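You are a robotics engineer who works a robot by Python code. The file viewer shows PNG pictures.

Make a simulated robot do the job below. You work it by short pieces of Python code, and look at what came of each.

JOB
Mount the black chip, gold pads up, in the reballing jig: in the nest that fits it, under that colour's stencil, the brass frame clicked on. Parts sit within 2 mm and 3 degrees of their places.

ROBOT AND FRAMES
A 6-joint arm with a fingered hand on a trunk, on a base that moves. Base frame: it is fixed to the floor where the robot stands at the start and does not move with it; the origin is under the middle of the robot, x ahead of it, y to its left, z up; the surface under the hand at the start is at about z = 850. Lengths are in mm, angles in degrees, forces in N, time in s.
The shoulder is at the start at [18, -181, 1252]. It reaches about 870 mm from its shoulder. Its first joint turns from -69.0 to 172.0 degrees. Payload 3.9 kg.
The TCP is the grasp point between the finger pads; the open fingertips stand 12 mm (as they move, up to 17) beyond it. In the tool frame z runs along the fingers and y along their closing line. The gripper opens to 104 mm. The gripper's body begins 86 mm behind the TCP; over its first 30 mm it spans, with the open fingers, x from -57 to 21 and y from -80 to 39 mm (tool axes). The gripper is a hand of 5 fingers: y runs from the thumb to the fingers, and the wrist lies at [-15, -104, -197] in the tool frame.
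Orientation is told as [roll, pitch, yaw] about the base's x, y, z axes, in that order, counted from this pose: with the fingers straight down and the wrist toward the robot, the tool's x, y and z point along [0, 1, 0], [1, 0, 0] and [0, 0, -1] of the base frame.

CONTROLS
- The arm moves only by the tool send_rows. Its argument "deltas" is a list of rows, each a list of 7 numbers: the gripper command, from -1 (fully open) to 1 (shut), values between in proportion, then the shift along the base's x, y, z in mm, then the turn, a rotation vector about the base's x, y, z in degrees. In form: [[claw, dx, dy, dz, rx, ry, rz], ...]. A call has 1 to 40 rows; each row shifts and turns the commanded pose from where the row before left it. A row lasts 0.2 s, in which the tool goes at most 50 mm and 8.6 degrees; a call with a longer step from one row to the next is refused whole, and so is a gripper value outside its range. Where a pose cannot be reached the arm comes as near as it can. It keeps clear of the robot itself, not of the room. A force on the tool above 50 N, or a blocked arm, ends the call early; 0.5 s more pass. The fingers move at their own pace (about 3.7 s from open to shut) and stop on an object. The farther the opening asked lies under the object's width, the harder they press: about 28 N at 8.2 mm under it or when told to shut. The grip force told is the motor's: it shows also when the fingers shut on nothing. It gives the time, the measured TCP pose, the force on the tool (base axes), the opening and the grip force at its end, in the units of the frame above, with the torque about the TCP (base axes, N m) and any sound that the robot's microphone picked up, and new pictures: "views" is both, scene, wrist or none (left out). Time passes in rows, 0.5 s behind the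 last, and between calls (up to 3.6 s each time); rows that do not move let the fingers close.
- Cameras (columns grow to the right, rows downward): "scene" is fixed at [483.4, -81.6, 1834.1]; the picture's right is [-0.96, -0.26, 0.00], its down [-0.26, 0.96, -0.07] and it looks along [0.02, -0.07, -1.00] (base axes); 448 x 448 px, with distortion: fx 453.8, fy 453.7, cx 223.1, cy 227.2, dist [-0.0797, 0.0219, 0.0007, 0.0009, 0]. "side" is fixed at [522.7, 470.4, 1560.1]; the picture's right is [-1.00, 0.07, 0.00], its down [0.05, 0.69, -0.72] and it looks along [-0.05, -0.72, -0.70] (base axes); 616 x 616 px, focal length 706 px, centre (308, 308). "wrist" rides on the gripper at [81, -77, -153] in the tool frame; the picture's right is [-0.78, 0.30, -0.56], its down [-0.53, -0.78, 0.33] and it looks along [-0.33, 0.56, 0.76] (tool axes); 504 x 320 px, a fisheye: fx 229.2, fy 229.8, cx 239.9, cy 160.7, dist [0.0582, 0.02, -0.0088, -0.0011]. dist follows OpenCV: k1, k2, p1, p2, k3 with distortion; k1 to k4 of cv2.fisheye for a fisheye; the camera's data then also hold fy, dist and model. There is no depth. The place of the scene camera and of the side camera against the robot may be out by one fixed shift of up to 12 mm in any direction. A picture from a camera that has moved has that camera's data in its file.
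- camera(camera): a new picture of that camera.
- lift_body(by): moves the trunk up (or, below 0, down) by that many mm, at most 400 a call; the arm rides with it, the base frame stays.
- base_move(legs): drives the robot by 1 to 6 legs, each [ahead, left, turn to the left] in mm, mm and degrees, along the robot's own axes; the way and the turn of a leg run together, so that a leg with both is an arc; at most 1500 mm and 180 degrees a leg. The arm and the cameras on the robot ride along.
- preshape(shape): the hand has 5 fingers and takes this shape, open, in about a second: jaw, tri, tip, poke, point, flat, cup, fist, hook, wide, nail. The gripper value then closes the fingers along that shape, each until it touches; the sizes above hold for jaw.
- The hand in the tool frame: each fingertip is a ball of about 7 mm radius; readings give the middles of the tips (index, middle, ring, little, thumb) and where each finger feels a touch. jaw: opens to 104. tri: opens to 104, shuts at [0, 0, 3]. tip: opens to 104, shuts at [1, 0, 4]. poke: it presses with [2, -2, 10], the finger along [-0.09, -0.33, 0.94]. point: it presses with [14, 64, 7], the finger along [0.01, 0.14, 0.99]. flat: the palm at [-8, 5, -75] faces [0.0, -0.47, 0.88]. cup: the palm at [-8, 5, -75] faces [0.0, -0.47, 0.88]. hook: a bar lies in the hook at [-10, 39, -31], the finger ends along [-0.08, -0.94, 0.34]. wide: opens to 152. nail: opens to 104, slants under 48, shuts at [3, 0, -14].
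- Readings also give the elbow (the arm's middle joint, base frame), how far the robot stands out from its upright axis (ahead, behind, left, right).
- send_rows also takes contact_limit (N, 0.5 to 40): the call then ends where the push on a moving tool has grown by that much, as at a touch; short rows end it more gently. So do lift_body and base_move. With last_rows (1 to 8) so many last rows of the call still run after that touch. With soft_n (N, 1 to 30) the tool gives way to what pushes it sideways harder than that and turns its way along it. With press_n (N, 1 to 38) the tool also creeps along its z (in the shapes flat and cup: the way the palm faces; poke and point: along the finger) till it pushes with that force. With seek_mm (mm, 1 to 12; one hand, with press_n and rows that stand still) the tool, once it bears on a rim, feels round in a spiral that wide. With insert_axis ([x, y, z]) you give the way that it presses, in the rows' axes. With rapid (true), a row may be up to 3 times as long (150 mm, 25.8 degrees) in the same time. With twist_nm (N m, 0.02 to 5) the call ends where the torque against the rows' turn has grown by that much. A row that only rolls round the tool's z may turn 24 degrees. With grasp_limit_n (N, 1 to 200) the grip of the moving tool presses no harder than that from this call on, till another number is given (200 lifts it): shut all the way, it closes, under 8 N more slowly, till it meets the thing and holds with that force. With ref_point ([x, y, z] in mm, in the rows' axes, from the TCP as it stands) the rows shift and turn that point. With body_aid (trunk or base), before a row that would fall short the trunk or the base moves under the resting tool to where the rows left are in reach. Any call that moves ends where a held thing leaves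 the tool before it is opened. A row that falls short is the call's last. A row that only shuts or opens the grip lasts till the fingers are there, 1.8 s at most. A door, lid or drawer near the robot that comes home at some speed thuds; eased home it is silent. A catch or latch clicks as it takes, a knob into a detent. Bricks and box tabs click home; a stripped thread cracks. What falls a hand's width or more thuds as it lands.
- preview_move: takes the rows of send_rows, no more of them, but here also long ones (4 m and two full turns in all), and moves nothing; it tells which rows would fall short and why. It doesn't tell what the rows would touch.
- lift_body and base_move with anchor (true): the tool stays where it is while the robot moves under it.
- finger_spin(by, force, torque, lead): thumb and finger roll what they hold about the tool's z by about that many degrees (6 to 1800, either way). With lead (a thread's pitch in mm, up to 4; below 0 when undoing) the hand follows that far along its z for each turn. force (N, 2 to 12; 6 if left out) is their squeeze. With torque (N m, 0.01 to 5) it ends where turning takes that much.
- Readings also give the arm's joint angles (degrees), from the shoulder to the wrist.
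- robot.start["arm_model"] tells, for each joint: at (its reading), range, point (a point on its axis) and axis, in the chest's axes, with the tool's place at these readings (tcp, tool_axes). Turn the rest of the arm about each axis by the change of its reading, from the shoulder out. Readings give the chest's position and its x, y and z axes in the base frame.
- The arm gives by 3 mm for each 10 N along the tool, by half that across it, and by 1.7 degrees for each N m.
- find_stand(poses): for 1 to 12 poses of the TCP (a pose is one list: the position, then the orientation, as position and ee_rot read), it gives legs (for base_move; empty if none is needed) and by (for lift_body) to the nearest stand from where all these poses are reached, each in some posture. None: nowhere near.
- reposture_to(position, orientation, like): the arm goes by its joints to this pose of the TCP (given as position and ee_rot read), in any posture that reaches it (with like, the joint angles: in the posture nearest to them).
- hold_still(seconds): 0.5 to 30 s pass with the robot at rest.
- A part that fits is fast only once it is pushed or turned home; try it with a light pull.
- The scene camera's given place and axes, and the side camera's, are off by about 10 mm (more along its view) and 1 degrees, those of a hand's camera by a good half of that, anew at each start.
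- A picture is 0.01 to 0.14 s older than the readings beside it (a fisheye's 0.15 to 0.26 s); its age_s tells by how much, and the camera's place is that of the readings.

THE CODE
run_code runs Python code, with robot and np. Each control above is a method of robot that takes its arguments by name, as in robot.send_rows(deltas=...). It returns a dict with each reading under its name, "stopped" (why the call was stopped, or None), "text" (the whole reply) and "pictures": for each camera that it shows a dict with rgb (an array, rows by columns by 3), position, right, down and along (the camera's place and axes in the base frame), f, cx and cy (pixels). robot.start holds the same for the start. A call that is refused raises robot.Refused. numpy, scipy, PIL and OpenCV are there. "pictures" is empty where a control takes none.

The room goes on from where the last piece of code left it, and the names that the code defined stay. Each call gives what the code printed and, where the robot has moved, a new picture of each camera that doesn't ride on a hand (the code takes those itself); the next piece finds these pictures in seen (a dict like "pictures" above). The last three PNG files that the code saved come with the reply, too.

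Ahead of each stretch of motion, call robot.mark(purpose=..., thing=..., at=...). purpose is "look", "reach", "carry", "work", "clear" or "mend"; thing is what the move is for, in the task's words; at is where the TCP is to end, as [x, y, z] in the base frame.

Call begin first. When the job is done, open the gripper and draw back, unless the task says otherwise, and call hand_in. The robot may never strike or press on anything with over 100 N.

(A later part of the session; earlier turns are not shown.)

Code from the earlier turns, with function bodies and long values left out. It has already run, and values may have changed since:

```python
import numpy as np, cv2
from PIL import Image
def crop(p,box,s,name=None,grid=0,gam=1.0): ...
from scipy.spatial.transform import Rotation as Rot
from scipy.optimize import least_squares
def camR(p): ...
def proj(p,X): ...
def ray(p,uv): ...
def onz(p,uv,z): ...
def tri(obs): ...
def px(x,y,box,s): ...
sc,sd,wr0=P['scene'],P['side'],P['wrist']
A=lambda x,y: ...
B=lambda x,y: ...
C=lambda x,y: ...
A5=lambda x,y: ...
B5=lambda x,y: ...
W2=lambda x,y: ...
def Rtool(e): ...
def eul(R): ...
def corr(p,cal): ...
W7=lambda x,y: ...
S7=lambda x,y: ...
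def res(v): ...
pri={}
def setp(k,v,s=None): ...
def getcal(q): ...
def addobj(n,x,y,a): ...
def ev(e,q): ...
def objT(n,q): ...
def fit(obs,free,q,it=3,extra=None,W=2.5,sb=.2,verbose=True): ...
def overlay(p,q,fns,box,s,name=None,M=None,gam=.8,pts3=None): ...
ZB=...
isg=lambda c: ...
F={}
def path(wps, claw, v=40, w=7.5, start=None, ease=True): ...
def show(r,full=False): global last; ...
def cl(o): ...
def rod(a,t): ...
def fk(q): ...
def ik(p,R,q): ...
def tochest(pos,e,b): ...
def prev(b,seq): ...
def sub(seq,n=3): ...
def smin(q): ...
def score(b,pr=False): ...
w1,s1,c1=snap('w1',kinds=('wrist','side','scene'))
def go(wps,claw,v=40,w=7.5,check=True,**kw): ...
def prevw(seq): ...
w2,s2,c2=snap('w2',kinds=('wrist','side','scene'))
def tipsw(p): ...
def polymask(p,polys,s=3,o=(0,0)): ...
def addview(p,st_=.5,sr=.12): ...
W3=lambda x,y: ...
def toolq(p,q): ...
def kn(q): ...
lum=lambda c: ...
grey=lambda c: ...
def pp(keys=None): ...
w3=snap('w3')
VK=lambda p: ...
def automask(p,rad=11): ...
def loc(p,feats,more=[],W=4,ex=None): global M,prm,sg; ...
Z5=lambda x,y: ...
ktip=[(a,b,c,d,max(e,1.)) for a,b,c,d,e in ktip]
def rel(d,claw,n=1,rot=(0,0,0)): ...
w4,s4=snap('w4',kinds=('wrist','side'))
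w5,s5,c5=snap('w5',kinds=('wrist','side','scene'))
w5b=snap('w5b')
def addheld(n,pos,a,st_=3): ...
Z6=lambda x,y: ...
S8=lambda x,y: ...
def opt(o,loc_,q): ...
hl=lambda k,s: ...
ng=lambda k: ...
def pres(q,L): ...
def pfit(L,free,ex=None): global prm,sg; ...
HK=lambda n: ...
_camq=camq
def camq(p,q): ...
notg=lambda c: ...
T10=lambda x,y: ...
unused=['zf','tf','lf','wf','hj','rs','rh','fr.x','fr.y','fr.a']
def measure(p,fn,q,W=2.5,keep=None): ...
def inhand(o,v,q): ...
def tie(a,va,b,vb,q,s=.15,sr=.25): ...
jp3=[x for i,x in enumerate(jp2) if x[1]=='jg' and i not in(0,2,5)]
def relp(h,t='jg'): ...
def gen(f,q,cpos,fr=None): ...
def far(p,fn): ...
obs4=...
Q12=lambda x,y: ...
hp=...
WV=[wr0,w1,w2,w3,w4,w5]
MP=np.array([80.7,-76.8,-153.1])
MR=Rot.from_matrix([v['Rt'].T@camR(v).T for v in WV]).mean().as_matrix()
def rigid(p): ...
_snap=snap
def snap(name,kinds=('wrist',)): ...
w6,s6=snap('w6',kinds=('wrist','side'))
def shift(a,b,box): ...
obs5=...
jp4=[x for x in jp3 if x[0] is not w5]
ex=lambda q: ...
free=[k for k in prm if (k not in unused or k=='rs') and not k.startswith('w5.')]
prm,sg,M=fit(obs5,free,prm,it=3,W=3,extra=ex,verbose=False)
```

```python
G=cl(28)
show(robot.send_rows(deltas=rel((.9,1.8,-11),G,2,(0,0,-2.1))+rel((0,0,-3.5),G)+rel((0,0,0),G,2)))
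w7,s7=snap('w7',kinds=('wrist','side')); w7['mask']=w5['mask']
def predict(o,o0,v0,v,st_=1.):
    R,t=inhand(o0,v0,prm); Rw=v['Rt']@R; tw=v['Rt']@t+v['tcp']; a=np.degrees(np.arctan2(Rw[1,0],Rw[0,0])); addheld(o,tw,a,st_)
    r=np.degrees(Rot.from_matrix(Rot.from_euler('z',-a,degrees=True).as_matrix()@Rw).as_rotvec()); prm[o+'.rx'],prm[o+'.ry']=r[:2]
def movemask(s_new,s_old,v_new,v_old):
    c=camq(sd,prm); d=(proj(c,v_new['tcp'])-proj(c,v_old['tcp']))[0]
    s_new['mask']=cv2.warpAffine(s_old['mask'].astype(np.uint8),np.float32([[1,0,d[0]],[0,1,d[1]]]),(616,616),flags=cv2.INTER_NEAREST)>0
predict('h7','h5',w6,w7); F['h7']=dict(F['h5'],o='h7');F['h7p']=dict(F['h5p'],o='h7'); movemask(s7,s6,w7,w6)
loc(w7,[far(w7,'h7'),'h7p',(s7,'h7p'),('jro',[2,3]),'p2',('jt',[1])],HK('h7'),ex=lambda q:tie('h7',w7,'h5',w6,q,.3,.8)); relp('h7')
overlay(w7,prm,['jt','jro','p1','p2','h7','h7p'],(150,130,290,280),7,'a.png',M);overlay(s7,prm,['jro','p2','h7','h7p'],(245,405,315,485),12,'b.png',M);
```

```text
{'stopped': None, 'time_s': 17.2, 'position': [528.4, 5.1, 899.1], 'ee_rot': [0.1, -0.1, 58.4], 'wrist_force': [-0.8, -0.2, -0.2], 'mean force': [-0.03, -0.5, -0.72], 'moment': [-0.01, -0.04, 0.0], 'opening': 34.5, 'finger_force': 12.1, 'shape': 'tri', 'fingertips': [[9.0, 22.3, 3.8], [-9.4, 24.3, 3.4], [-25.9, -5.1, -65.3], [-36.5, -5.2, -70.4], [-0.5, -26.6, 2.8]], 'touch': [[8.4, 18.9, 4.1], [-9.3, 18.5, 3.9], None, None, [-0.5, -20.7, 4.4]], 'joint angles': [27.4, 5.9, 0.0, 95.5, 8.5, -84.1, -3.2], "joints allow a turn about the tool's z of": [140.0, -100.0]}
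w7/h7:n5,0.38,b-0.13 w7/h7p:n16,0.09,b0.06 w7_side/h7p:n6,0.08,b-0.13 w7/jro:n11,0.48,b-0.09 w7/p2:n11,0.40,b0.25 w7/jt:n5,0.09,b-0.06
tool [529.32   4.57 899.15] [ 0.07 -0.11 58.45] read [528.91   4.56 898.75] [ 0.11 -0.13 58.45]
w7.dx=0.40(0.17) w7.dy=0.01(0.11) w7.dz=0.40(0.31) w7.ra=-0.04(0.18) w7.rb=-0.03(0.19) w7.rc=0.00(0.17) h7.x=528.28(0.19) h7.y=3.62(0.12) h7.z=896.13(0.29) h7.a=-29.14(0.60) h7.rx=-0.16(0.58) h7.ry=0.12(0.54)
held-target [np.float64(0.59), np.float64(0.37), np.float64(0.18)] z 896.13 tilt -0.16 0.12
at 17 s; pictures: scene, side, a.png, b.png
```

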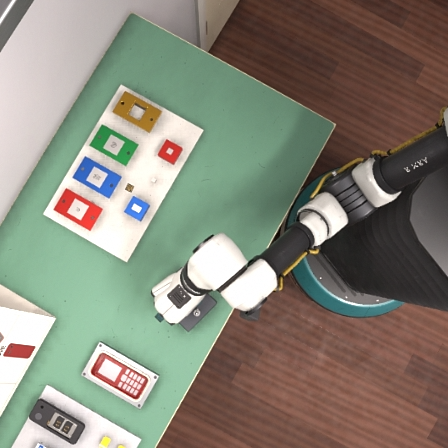

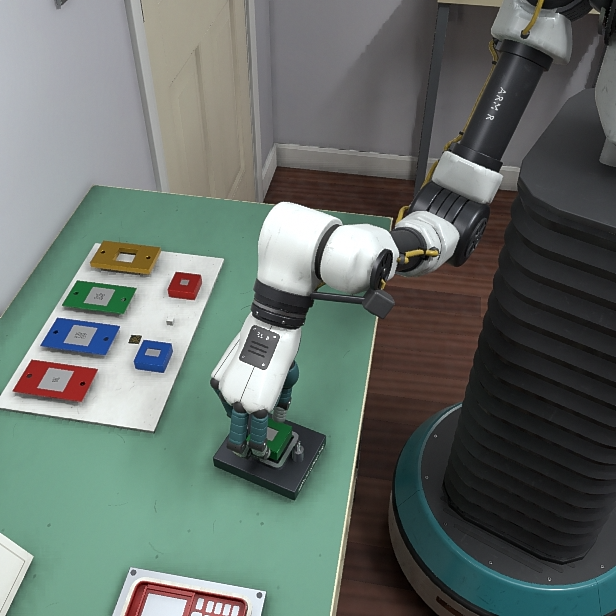

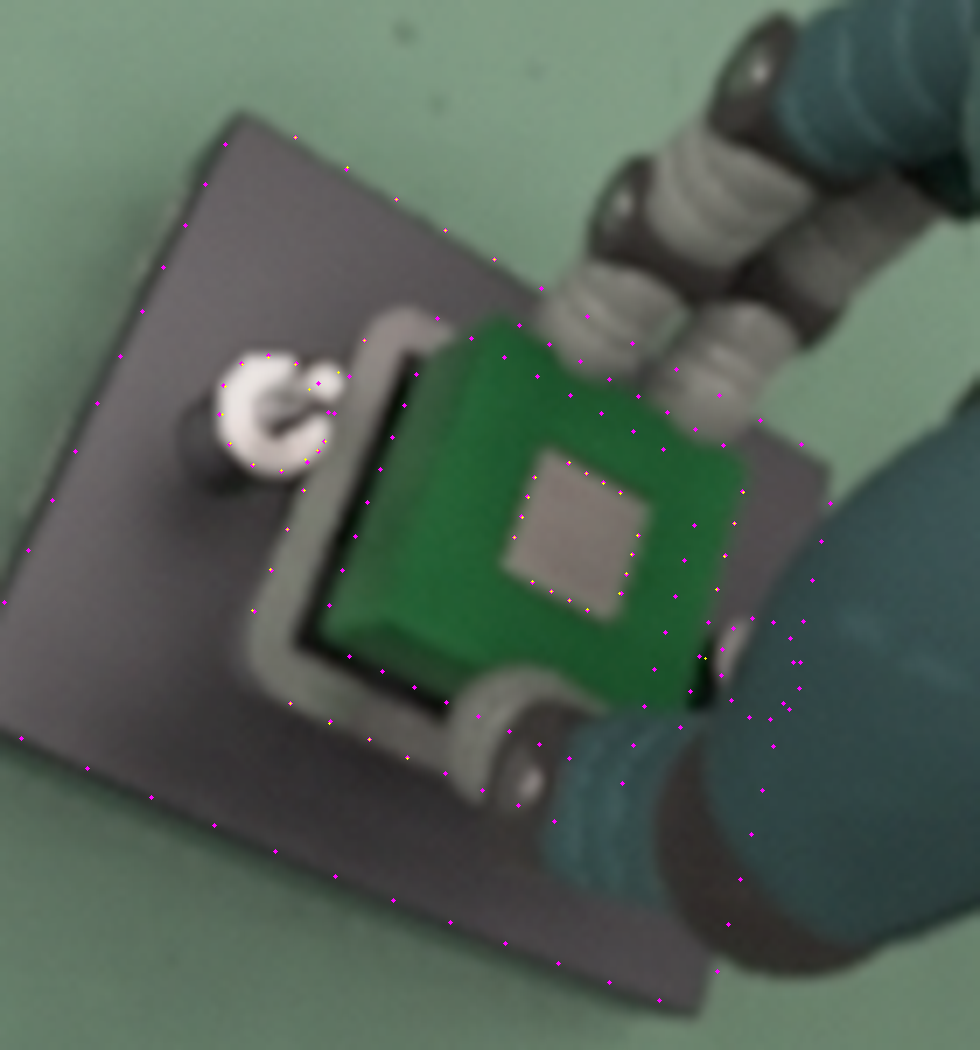

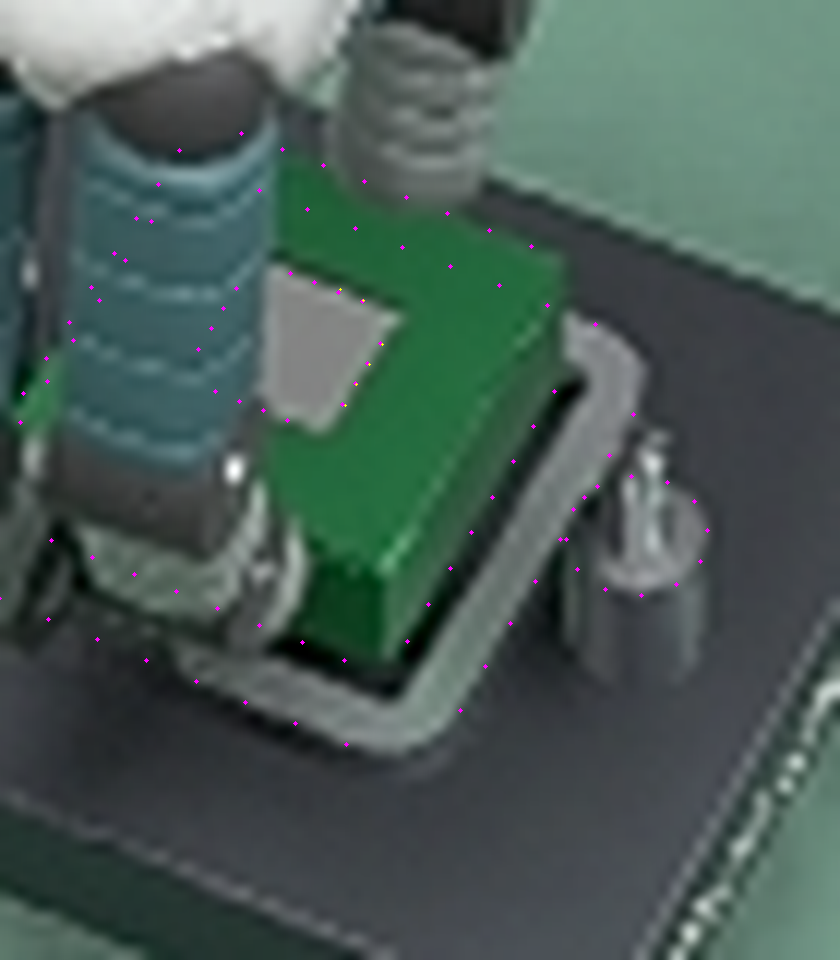

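```python
show(robot.send_rows(deltas=rel((-.5,-.35,-2.5),G)+rel((0,0,-10),G,6),contact_limit=3.5))
show(robot.hold_still(seconds=.5))
w8,s8=snap('w8',kinds=('wrist','side')); w8['mask']=w5['mask']
predict('h8','h7',w7,w8); F['h8']=dict(F['h5'],o='h8');F['h8p']=dict(F['h5p'],o='h8'); movemask(s8,s6,w8,w6)
loc(w8,[far(w8,'h8'),'h8p',(s8,'h8p'),('jro',[2,3]),'p2',('jt',[1])],HK('h8'),ex=lambda q:tie('h8',w8,'h7',w7,q,.6,1.5)); relp('h8')
overlay(w8,prm,['jt','jro','p1','p2','h8','h8p'],(150,130,290,280),7,'a.png',M);overlay(s8,prm,['jro','p2','h8','h8p'],(245,405,315,485),12,'b.png',M);
```

```text
{'stopped': None, 'time_s': 18.8, 'position': [529.3, 4.1, 887.0], 'ee_rot': [0.0, -0.2, 58.4], 'wrist_force': [0.7, -0.5, 1.0], 'moment': [-0.02, 0.01, 0.07], 'opening': 34.6, 'finger_force': 11.8, 'shape': 'tri', 'fingertips': [[9.0, 22.3, 3.8], [-9.4, 24.3, 3.4], [-25.9, -5.1, -65.3], [-36.5, -5.2, -70.4], [-0.5, -26.6, 2.8]], 'touch': [[7.7, 18.8, 3.8], [-9.6, 18.7, 4.0], None, None, [-0.1, -21.3, 3.9]], 'joint angles': [26.5, 5.8, 0.0, 94.7, 8.3, -82.3, -3.4], "joints allow a turn about the tool's z of": [140.0, -100.0]}
{'stopped': None, 'time_s': 19.3, 'position': [529.3, 4.1, 886.9], 'ee_rot': [0.0, -0.2, 58.4], 'wrist_force': [0.4, -1.0, 1.7], 'mean force': [1.18, -0.33, 2.75], 'moment': [0.01, 0.0, 0.02], 'opening': 34.6, 'finger_force': 12.1, 'shape': 'tri', 'fingertips': [[9.0, 22.3, 3.8], [-9.4, 24.3, 3.4], [-25.9, -5.1, -65.3], [-36.5, -5.2, -70.4], [-0.5, -26.6, 2.8]], 'touch': [[7.6, 18.9, 3.6], [-8.2, 20.8, 4.2], None, None, [0.4, -21.4, 3.0]], 'joint angles': [26.5, 5.8, 0.0, 94.6, 8.3, -82.3, -3.5]}
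w8/h8:n5,0.48,b-0.09 w8/h8p:n16,0.09,b0.08 w8_side/h8p:n6,0.10,b0.05 w8/jro:n11,0.50,b-0.13 w8/p2:n12,0.18,b0.13 w8/jt:n4,0.05,b0.06
tool [528.17   4.3  888.16] [-0.01 -0.24 58.44] read [529.19   4.29 887.58] [ 0.04 -0.19 58.43]
w8.dx=-1.02(0.21) w8.dy=0.01(0.11) w8.dz=0.58(0.39) w8.ra=0.02(0.18) w8.rb=-0.07(0.20) w8.rc=0.01(0.17) h8.x=527.15(0.22) h8.y=3.41(0.11) h8.z=885.74(0.31) h8.a=-28.76(0.77) h8.rx=-0.43(0.74) h8.ry=0.33(0.64)
held-target [np.float64(-0.54), np.float64(0.17), np.float64(0.57)] z 885.74 tilt -0.43 0.33
at 19 s; pictures: scene, side, a.png, b.png
```

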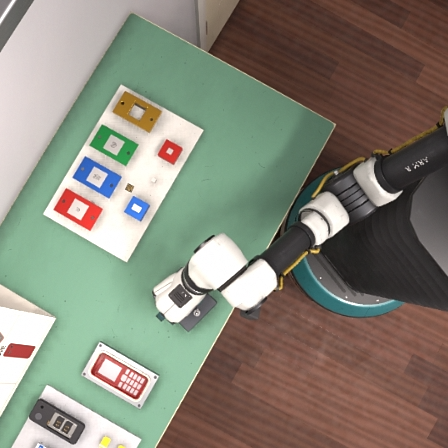

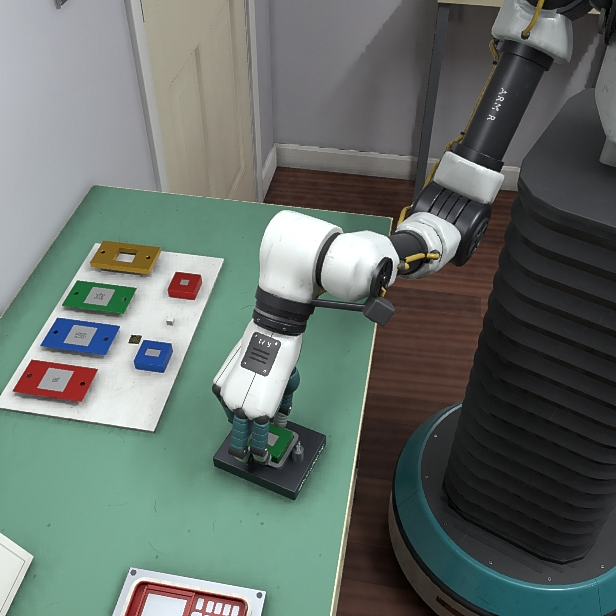

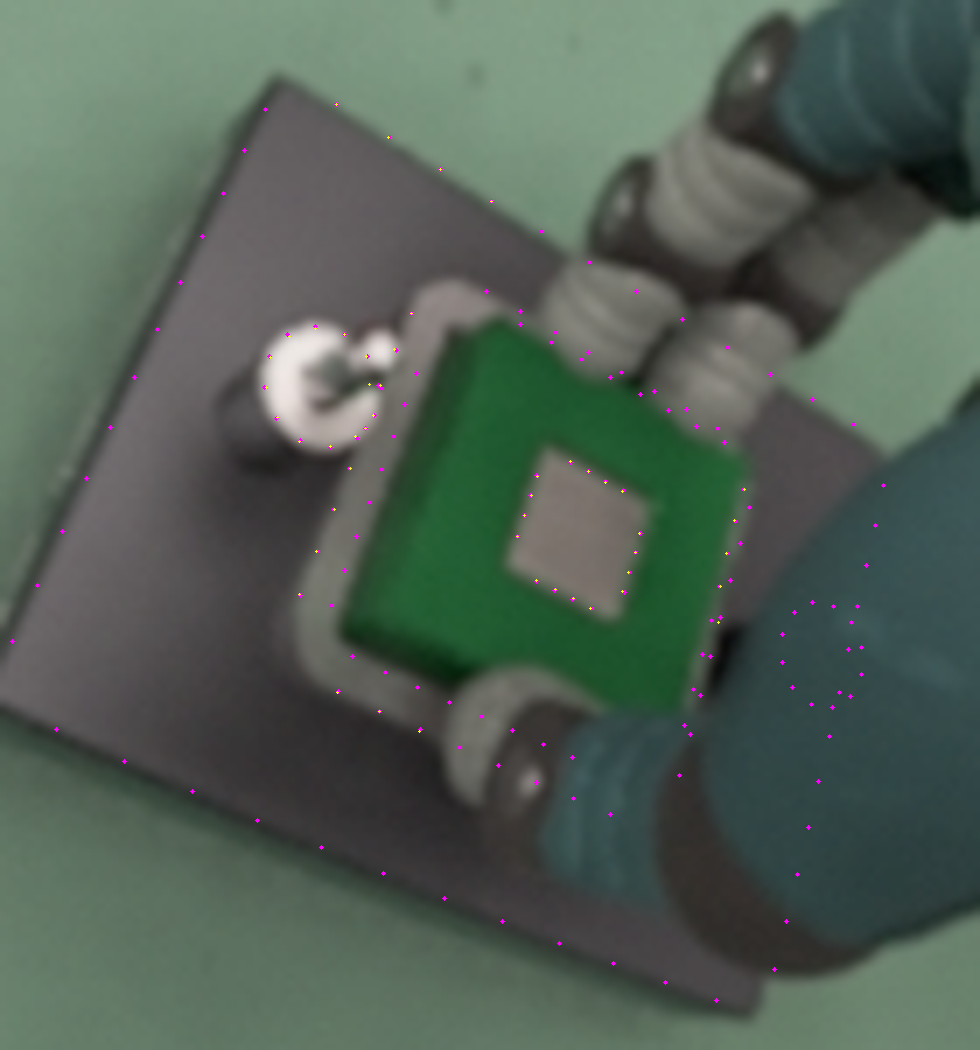

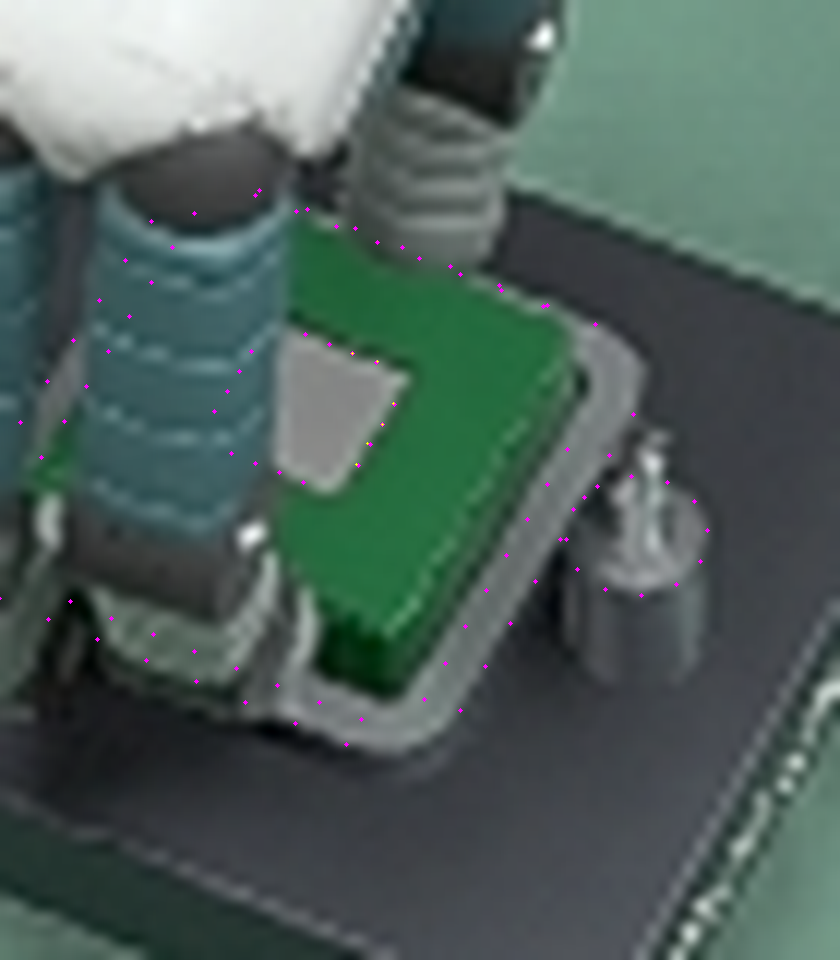

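```python
def go(wps,claw,v=40,w=7.5,settle=2,pre=[],**kw):
    rows=pre+path(wps,claw,v,w)+rel((0,0,0),claw,settle)
    t=robot.preview_move(deltas=rows)['text']
    if not t.startswith('every row'): print('PREVIEW',t); raise RuntimeError('reach')
    return show(robot.send_rows(deltas=rows,**kw))
robot.mark(purpose='clear',thing='green nest',at=[545,-22,935])
go([((529,3,918),(0,0,58.5)),((545,-22,935),(0,0,61))],cl(50),v=25,settle=0,pre=rel((0,0,0),cl(50)))
robot.mark(purpose='reach',thing='black chip',at=[708,-192,856])
show(robot.preshape(shape='nail'))
go([((650,-135,915),(0,0,74)),((708,-192,880),(0,0,80))],cl(25),v=30)
w9,s9,c9=snap('w9',kinds=('wrist','side','scene'))
overlay(w9,prm,['bn','bnp','rn','rnp','ch','tr'],(130,90,330,320),5,'a.png',pts3=tipsw(w9));overlay(s9,prm,['ch'],(80,260,200,380),8,'b.png',pts3=tipsw(s9));overlay(s9,prm,['h8','h8p'],(225,405,315,485),10,'c.png');
```

```text
{'stopped': None, 'time_s': 21.3, 'position': [543.3, -22.2, 934.3], 'ee_rot': [0.0, -0.1, 60.9], 'wrist_force': [0.3, -1.0, 0.4], 'moment': [-0.07, 0.0, 0.02], 'opening': 50.7, 'finger_force': 0.0, 'shape': 'tri', 'fingertips': [[8.8, 31.9, 4.5], [-9.5, 33.4, 4.2], [-24.8, -6.9, -54.8], [-37.3, -8.1, -62.0], [-0.4, -32.6, 3.5]], 'joint angles': [28.1, 12.5, 0.0, 100.9, 16.4, -90.1, -3.2], "joints allow a turn about the tool's z of": [110.0, -80.0]}
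{'stopped': None, 'time_s': 22.2, 'position': [543.4, -22.1, 934.3], 'ee_rot': [0.0, -0.1, 60.9], 'wrist_force': [-0.3, -0.6, 0.6], 'moment': [0.03, -0.04, -0.01], 'opening': 96.4, 'finger_force': 0.0, 'shape': 'nail', 'fingertips': [[-0.5, 58.6, 1.9], [-8.6, -3.2, -44.8], [-24.8, -6.9, -54.8], [-37.3, -8.1, -62.0], [-0.1, -59.4, 2.0]], 'joint angles': [28.1, 12.5, 0.0, 100.9, 16.4, -90.0, -3.2]}
{'stopped': None, 'time_s': 24.9, 'position': [708.1, -193.3, 879.9], 'ee_rot': [0.0, 0.0, 80.0], 'wrist_force': [0.0, 0.5, -0.2], 'mean force': [0.0, 0.04, 0.1], 'moment': [0.0, 0.0, -0.04], 'opening': 24.5, 'finger_force': 0.1, 'shape': 'nail', 'fingertips': [[3.1, 18.4, -13.3], [-9.1, -5.0, -47.0], [-24.8, -6.9, -54.8], [-36.5, -7.7, -62.4], [2.3, -20.2, -15.0]], 'joint angles': [29.4, 45.9, 0.0, 69.3, 64.7, -74.3, -41.9], "joints allow a turn about the tool's z of": [160.0, -30.0]}
at 25 s; pictures: scene, side, a.png, b.png, c.png
```

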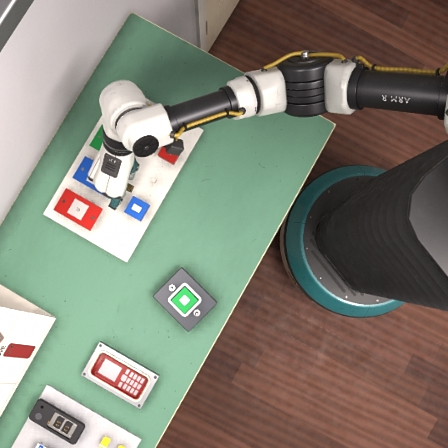

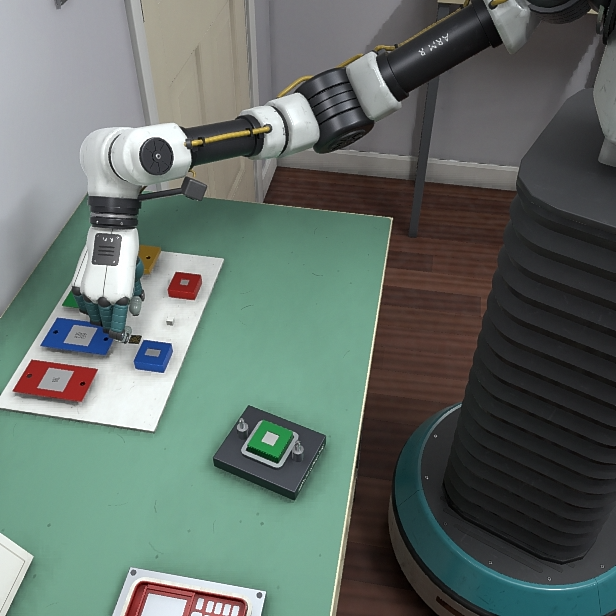

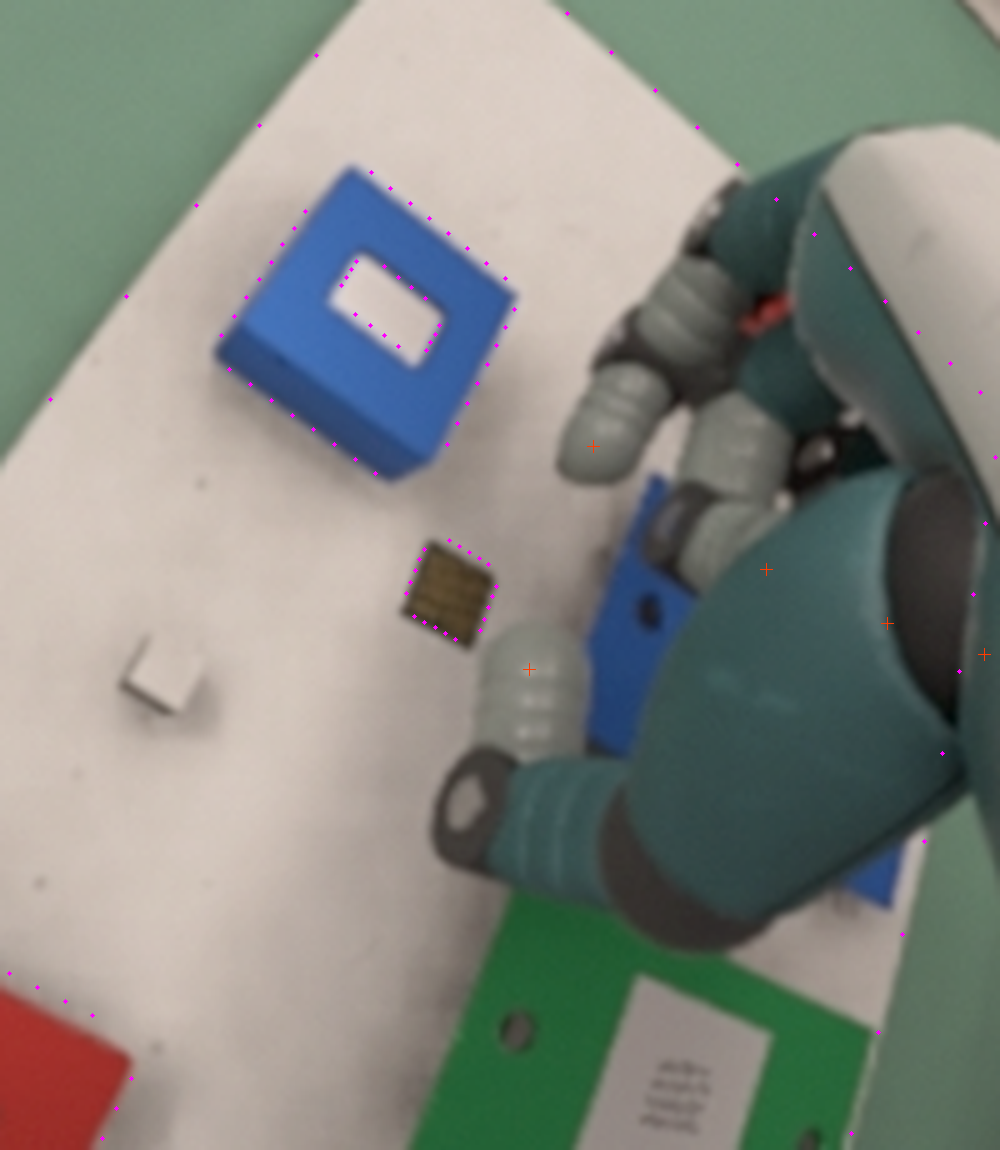

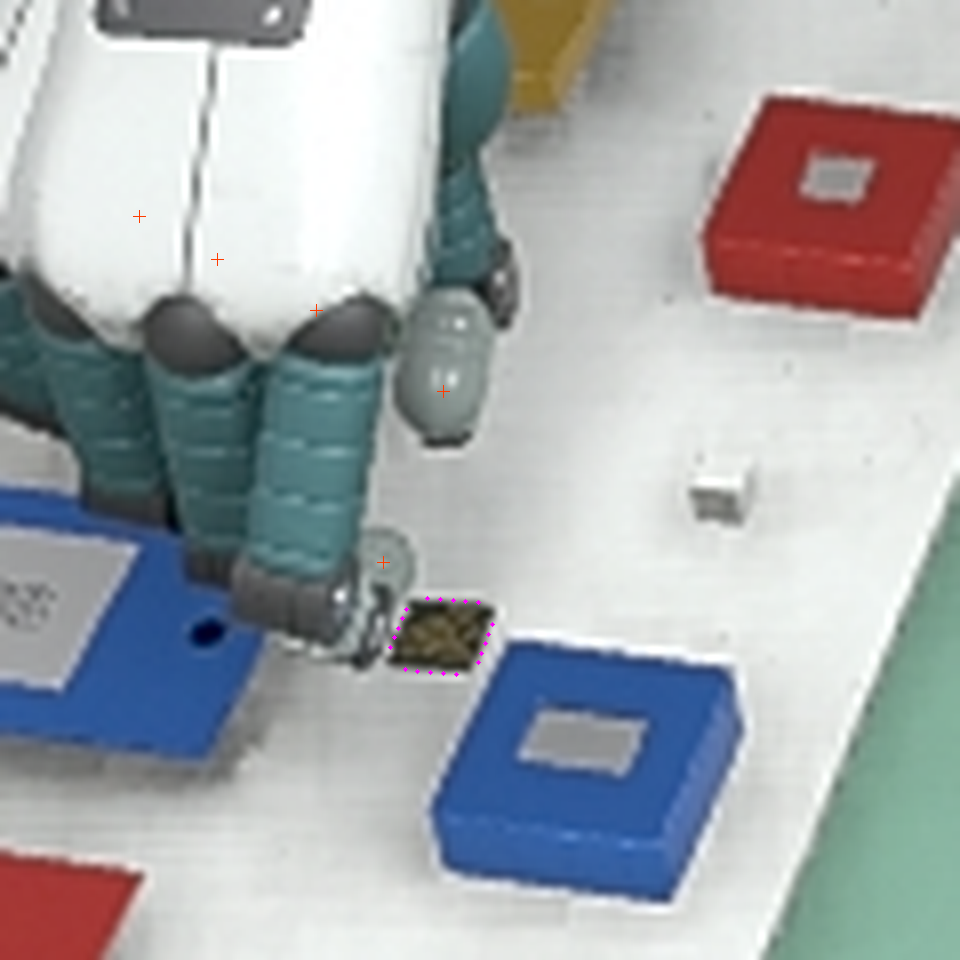

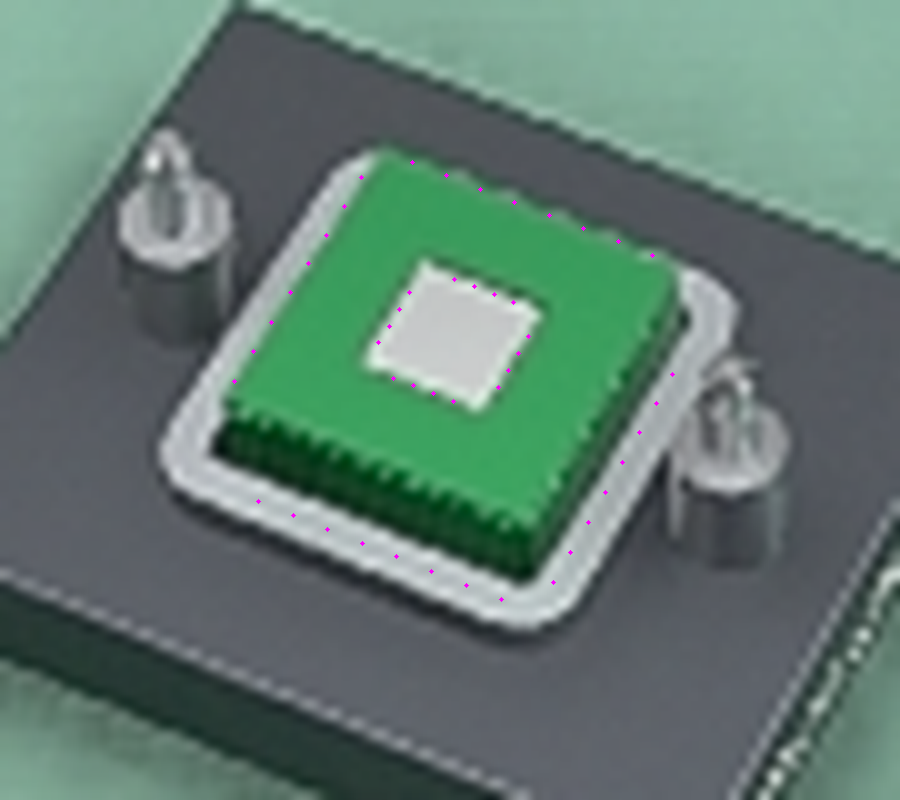

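```python
polymask(w9,[[(480,620),(590,620),(590,750),(630,750),(690,590),(640,560),(690,400),(640,480),(555,490),(560,430),(690,200),(860,125),(1000,125),(1400,700),(1400,1150),(1000,900),(950,800),(720,955),(440,870),(430,780)]],5,(130,90))
F['gh1']=dict(o='gs',t='circ',cx='pd',r='rh',z=-.3,W=2);F['gh2']=dict(F['gh1'],cx=ng('pd'))
o9=[far(w9,'bn'),(w9,'bnp'),far(w9,'rn'),(w9,'ch'),(w9,'tr',[0,3]),(w9,'gsq'),(w9,'gh2'),(w9,'gs')]
loc(w9,o9)
Z9=lambda x,y:px(x,y,(130,90),5)
ktip+=[(w9,w9,0,Z9(597,444),1.),(w9,w9,4,Z9(535,674),1.),(s9,w9,4,px(443,388,(80,260),8),.7),(s9,w9,0,px(381,561,(80,260),8),.7)]
addobj('n',527.2,3.4,-29); ZB['n']='zn'; setp('zn',885.8,3); F['n']=dict(F['h5'],o='n');F['np']=dict(F['h5p'],o='n')
obs6=obs5+o9+[far(s9,'n'),(s9,'np'),(c9,'np'),(s9,'jro',[1,2])]
free=[k for k in prm if (k not in unused or k in('rs','rh')) and k.split('.')[0] not in('w5','w7','w8','h7','h8')]
prm,sg,M=fit(obs6,free,prm,it=2,W=3,extra=ex,verbose=False); pp(free)
R,t=toolq(w9,prm); print(t,eul(R)); print('chip in tool',inhand('ch',w9,prm)[1])
overlay(w9,prm,['ch'],(200,170,260,235),14,'a.png',M);
```

```text
w9/bn:n14,0.12,b-0.02 w9/bnp:n16,0.07,b0.07 w9/ch:n17,0.11,b0.02 w9/tr:n6,0.03,b0.03 w9/gsq:n20,0.07,b0.04 w9/gh2:n12,0.10,b-0.40 w9/gs:n3,0.01,b0.08
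tool [ 708.47 -191.73  879.66] [ 0.14 -0.16 80.1 ] read [ 707.69 -193.    880.39] [ 0.02  0.04 80.07]
w9.dx=0.78(0.08) w9.dy=1.27(0.09) w9.dz=-0.73(0.12) w9.ra=0.22(0.11) w9.rb=0.09(0.13) w9.rc=0.03(0.07)
c0=6.43(3.92) c1=-7.94(3.54) c2=-13.58(5.44) c3=-0.56(0.19) c4=1.10(0.23) c5=0.08(0.14) c6=-1.58(1.86) c7=12.30(1.66) c8=1.25(1.93) c9=0.22(0.06) c10=0.33(0.07) c11=-0.15(0.14) c12=-4.23(0.61) c13=4.06(0.62) c14=2.27(0.76) c15=-0.59(0.23) c16=0.08(0.18) c17=-0.08(0.19) zt=855.45(0.65) hn=15.53(0.17) wn=40.18(0.17) zs=866.45(0.65) ls=92.92(0.37) ws=53.98(0.32) sq=33.97(0.23) zj=870.38(0.75) lj=104.53(0.48) wj=84.25(0.49) pd=36.07(0.12) hs=15.80(0.43) rs=6.68(0.17) pg=15.56(0.19) pr=11.53(0.18) pbl=18.48(0.21) pbw=11.74(0.25) cl=14.83(0.31) cw=14.90(0.30) hc=2.02(0.27) rh=3.25(0.19) lt=328.25(0.85) wt=209.08(0.58) ro=53.16(0.27) hr=5.71(0.35) ri=42.80(0.32) gn.x=683.16(0.62) gn.y=-232.87(0.54) gn.a=-31.28(0.32) rn.x=643.41(0.67) rn.y=-288.92(0.60) rn.a=-14.08(0.24) bn.x=677.37(0.56) bn.y=-153.19(0.49) bn.a=-13.79(0.24) ch.x=706.67(0.61) ch.y=-192.21(0.53) ch.a=-9.56(0.71) gs.x=763.41(0.74) gs.y=-271.34(0.67) gs.a=-14.14(0.19) bs.x=778.14(0.70) bs.y=-195.01(0.62) bs.a=-14.13(0.23) rs.x=797.32(0.72) rs.y=-118.50(0.64) rs.a=-14.15(0.23) jg.x=528.12(0.64) jg.y=3.26(0.63) jg.a=-29.42(0.17) tr.x=729.60(0.66) tr.y=-222.64(0.59) tr.a=75.94(0.15) w0.dx=0.90(0.81) w0.dy=-0.27(0.83) w0.dz=0.35(0.75) w0.ra=0.13(0.16) w0.rb=0.02(0.14) w0.rc=0.05(0.11) w1.dx=-0.17(0.71) w1.dy=0.92(0.75) w1.dz=0.26(0.79) w1.ra=-0.10(0.16) w1.rb=0.15(0.17) w1.rc=0.12(0.10) w2.dx=-0.18(0.48) w2.dy=-0.56(0.46) w2.dz=-0.18(0.43) w2.ra=0.07(0.14) w2.rb=0.11(0.15) w2.rc=-0.12(0.10) hi=4.18(0.41) w3.dx=-0.27(0.48) w3.dy=-0.15(0.46) w3.dz=-0.97(0.42) w3.ra=-0.01(0.14) w3.rb=-0.09(0.20) w3.rc=-0.08(0.10) w4.dx=-0.55(0.48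) w4.dy=-0.28(0.46) w4.dz=0.22(0.39) w4.ra=-0.03(0.12) w4.rb=-0.02(0.13) w4.rc=-0.05(0.10) h5.x=527.22(0.65) h5.y=1.44(0.63) h5.a=-26.96(0.68) h5.z=909.60(0.69) h5.rx=-0.18(0.69) h5.ry=-0.15(0.60) ht=31.13(0.60) wrist.f=-0.00(0.24) wrist.u=0.25(0.82) wrist.v=-1.83(1.03) wrist.k=-0.21(0.14) scene.f=0.30(0.53) scene.u=0.63(1.49) scene.v=0.43(1.46) scene.k=0.18(0.48) h4.x=682.57(0.64) h4.y=-234.37(0.55) h4.a=-29.20(0.69) h4.z=870.91(0.66) h4.rx=-0.19(0.57) h4.ry=-0.32(0.52) dp=0.54(0.17) rib=0.01(0.12) w6.dx=-0.01(0.53) w6.dy=-0.27(0.56) w6.dz=0.25(0.44) w6.ra=0.01(0.14) w6.rb=-0.03(0.13) w6.rc=0.02(0.11) w9.dx=0.50(0.46) w9.dy=0.68(0.47) w9.dz=-0.38(0.40) w9.ra=0.16(0.14) w9.rb=0.04(0.15) w9.rc=-0.01(0.11) n.x=527.53(0.65) n.y=2.99(0.65) n.a=-27.59(0.57) zn=885.28(0.72)
[ 708.19 -192.32  880.01] [ 0.08 -0.11 80.06]
chip in tool [ 1.49 -0.2  22.55]
at 25 s; pictures: a.png
```

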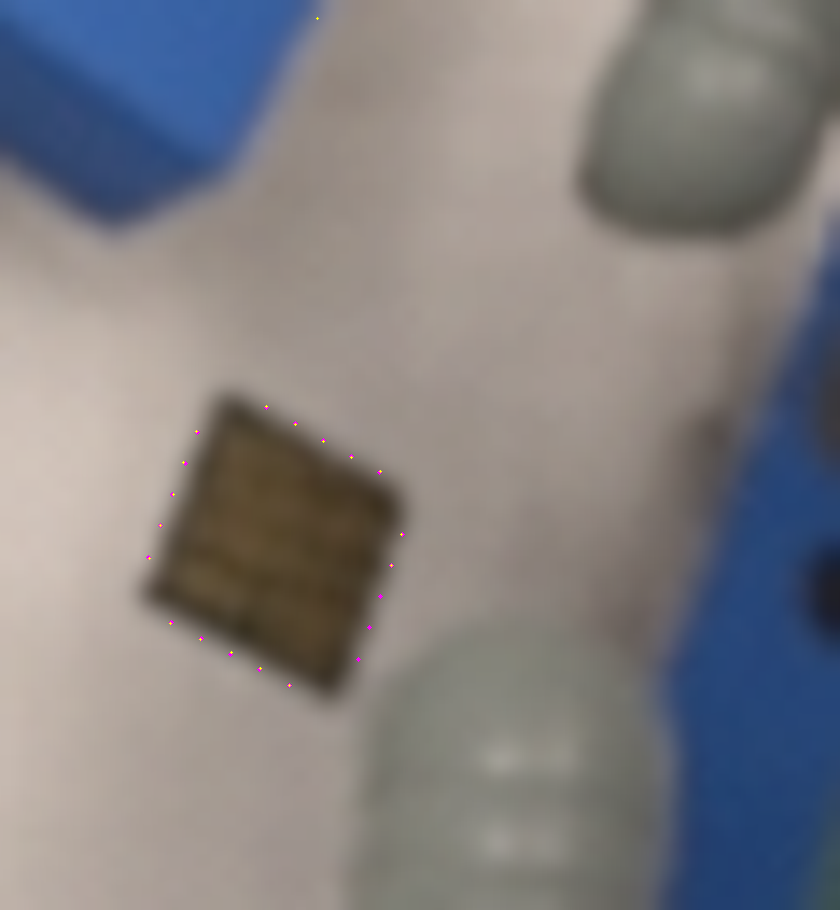

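```python
O=cl(25)
show(robot.send_rows(deltas=rel((1.3,.1,-20),O,2,(0,0,.3))+rel((0,0,-6),O)))
show(robot.send_rows(deltas=rel((0,0,0),O,4),press_n=3),True)
w10,s10=snap('w10',kinds=('wrist','side')); w10['mask']=w9['mask']
loc(w10,[far(w10,'bn'),'bnp','ch',('tr',[0,1,3]),'gsq','gh2']); print('chip in tool',inhand('ch',w10,prm)[1])
overlay(w10,prm,['ch','bn','bnp'],(180,110,310,270),7,'a.png',M,pts3=tipsw(w10));overlay(s10,prm,['ch'],(100,295,180,375),10,'b.png');
```

```text
{'stopped': None, 'time_s': 25.8, 'position': [709.2, -192.0, 853.8], 'ee_rot': [0.2, 0.1, 80.5], 'wrist_force': [-0.2, -1.2, -0.2], 'moment': [0.01, 0.0, -0.01], 'opening': 24.5, 'finger_force': 0.1, 'shape': 'nail', 'fingertips': [[3.1, 18.4, -13.3], [-9.1, -5.0, -47.0], [-24.8, -6.9, -54.8], [-36.5, -7.7, -62.4], [2.3, -20.2, -15.0]], 'joint angles': [30.5, 43.7, 0.0, 64.1, 63.8, -72.6, -46.4], "joints allow a turn about the tool's z of": [150.0, -20.0]}
time_s: 27.2
position: [711.0, -190.3, 849.1]
ee_rot: [0.1, 0.1, 80.5]
wrist_force: [0.4, -0.3, 1.2]
mean force: [0.07, -0.28, 0.35]
moment: [0.02, 0.03, -0.01]
opening: 24.5
finger_force: 0.1
shape: nail
fingertips: [[2.6, 19.2, -13.2], [-9.1, -5.0, -47.0], [-24.8, -6.9, -54.8], [-36.5, -7.7, -62.4], [2.3, -20.2, -15.0]]
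touch: [[5.3, 14.6, -6.5], -, -, -, -]
joint angles: [30.6, 43.4, 0.0, 63.3, 63.6, -72.2, -47.0]
elbow: [415.0, -412.3, 1055.5]
joints allow a turn about the tool's z of: [150.0, -20.0]
trunk travel left (down, up): [-356.0, 101.0]
robot x, y, heading: [-11.3, -309.5, 54.4]
stands out: [574.0, 315.0, 284.0, 631.0]
chest position: [-22.1, -325.2, 1251.4]
chest axes: [[0.5876, 0.8086, -0.0293], [-0.8089, 0.588, 0.0039], [0.0204, 0.0214, 0.9996]]
w10/bn:n11,0.15,b-0.07 w10/bnp:n16,0.06,b0.09 w10/ch:n16,0.23,b0.11 w10/tr:n19,0.09,b0.34 w10/gsq:n16,0.06,b0.02 w10/gh2:n12,0.12,b-0.06
tool [ 709.59 -191.86  849.57] [ 0.05  0.09 80.46] read [ 710.17 -190.78  849.14] [ 0.08  0.07 80.52]
w10.dx=-0.58(0.07) w10.dy=-1.09(0.06) w10.dz=0.43(0.10) w10.ra=-0.03(0.05) w10.rb=-0.02(0.09) w10.rc=-0.05(0.03)
chip in tool [ 2.83 -0.84 -7.89]
at 27 s; pictures: scene, side, a.png, b.png
```

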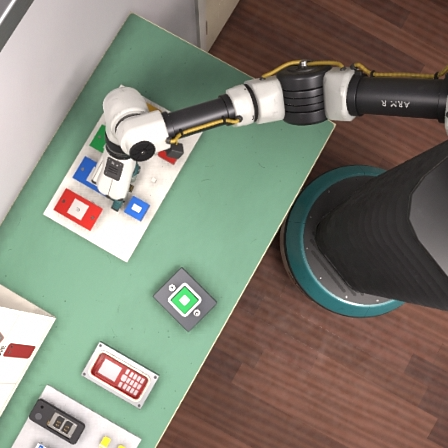

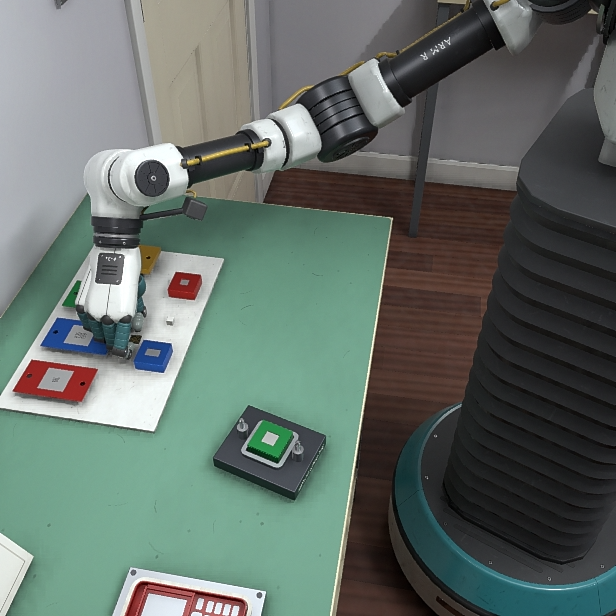

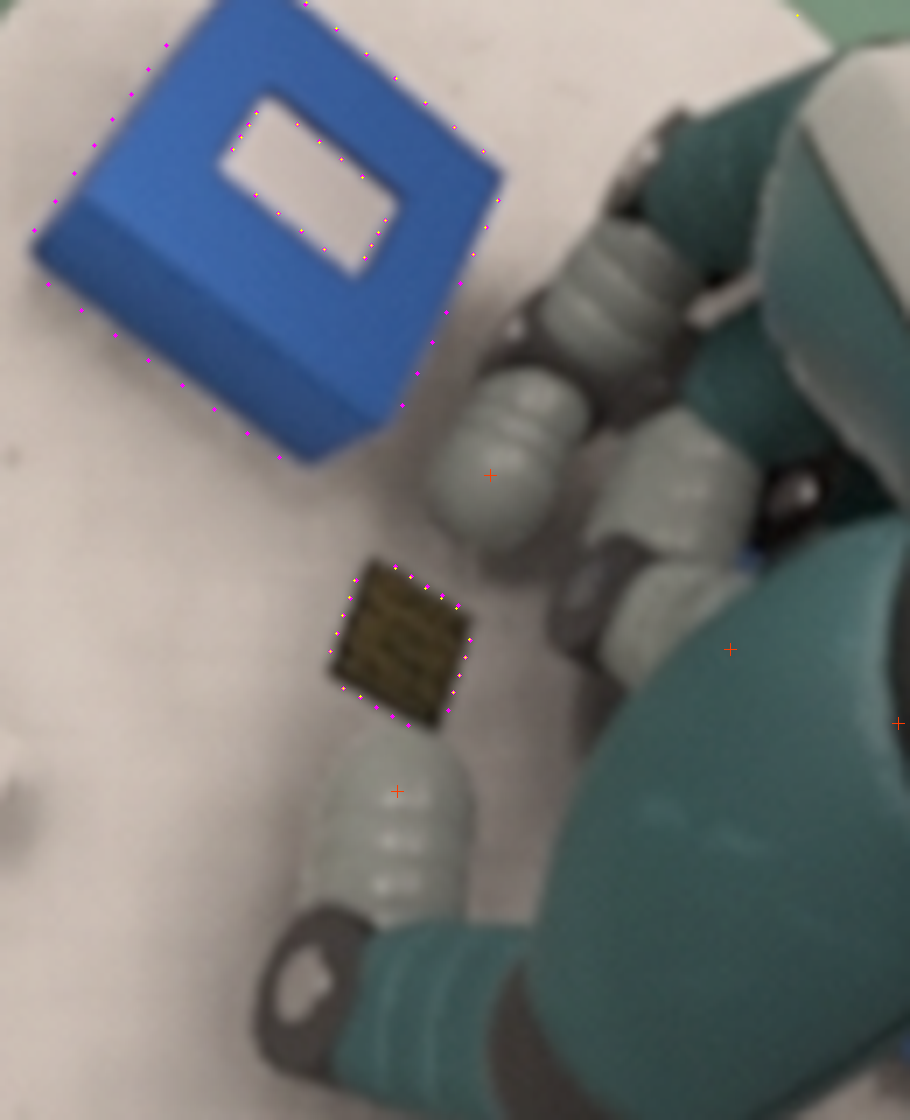

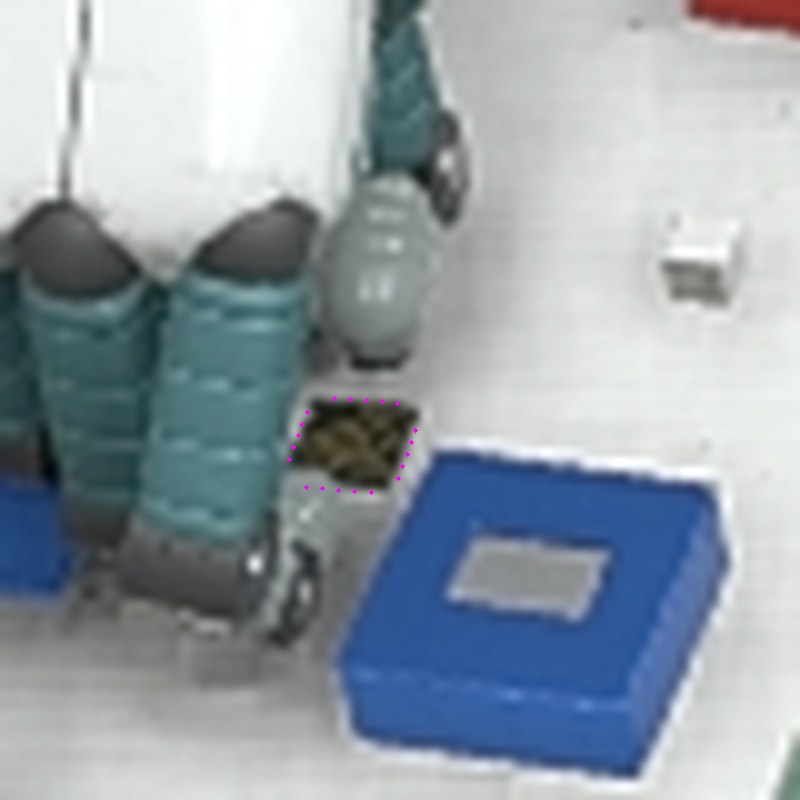

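```python
show(robot.send_rows(deltas=rel((0,0,0),O,2)+rel((0,0,0),1,3),press_n=3,grasp_limit_n=5))
w11,s11=snap('w11',kinds=('wrist','side'))
a=overlay(w11,prm,[],(205,165,275,245),10,pts3=tipsw(w11));b=overlay(s11,prm,['ch'],(115,315,155,355),20);Image.fromarray(np.hstack([a,b])).save('a.png')
```

```text
{'stopped': None, 'time_s': 29.5, 'position': [711.3, -190.3, 848.8], 'ee_rot': [0.1, 0.0, 80.5], 'wrist_force': [0.7, 0.8, 3.9], 'mean force': [0.5, 0.39, 2.83], 'moment': [0.04, -0.01, 0.0], 'opening': 10.7, 'finger_force': 4.9, 'shape': 'nail', 'fingertips': [[3.1, 12.5, -15.1], [-9.0, -4.1, -55.0], [-24.4, -6.6, -62.2], [-36.1, -8.1, -68.2], [3.1, -14.2, -14.8]], 'touch': [[2.3, 9.8, -7.9], None, None, None, [-0.7, -8.8, -6.6]], 'joint angles': [30.7, 43.3, 0.0, 63.0, 63.7, -72.1, -47.2], "joints allow a turn about the tool's z of": [150.0, -20.0]}
at 30 s; pictures: scene, side, a.png
```

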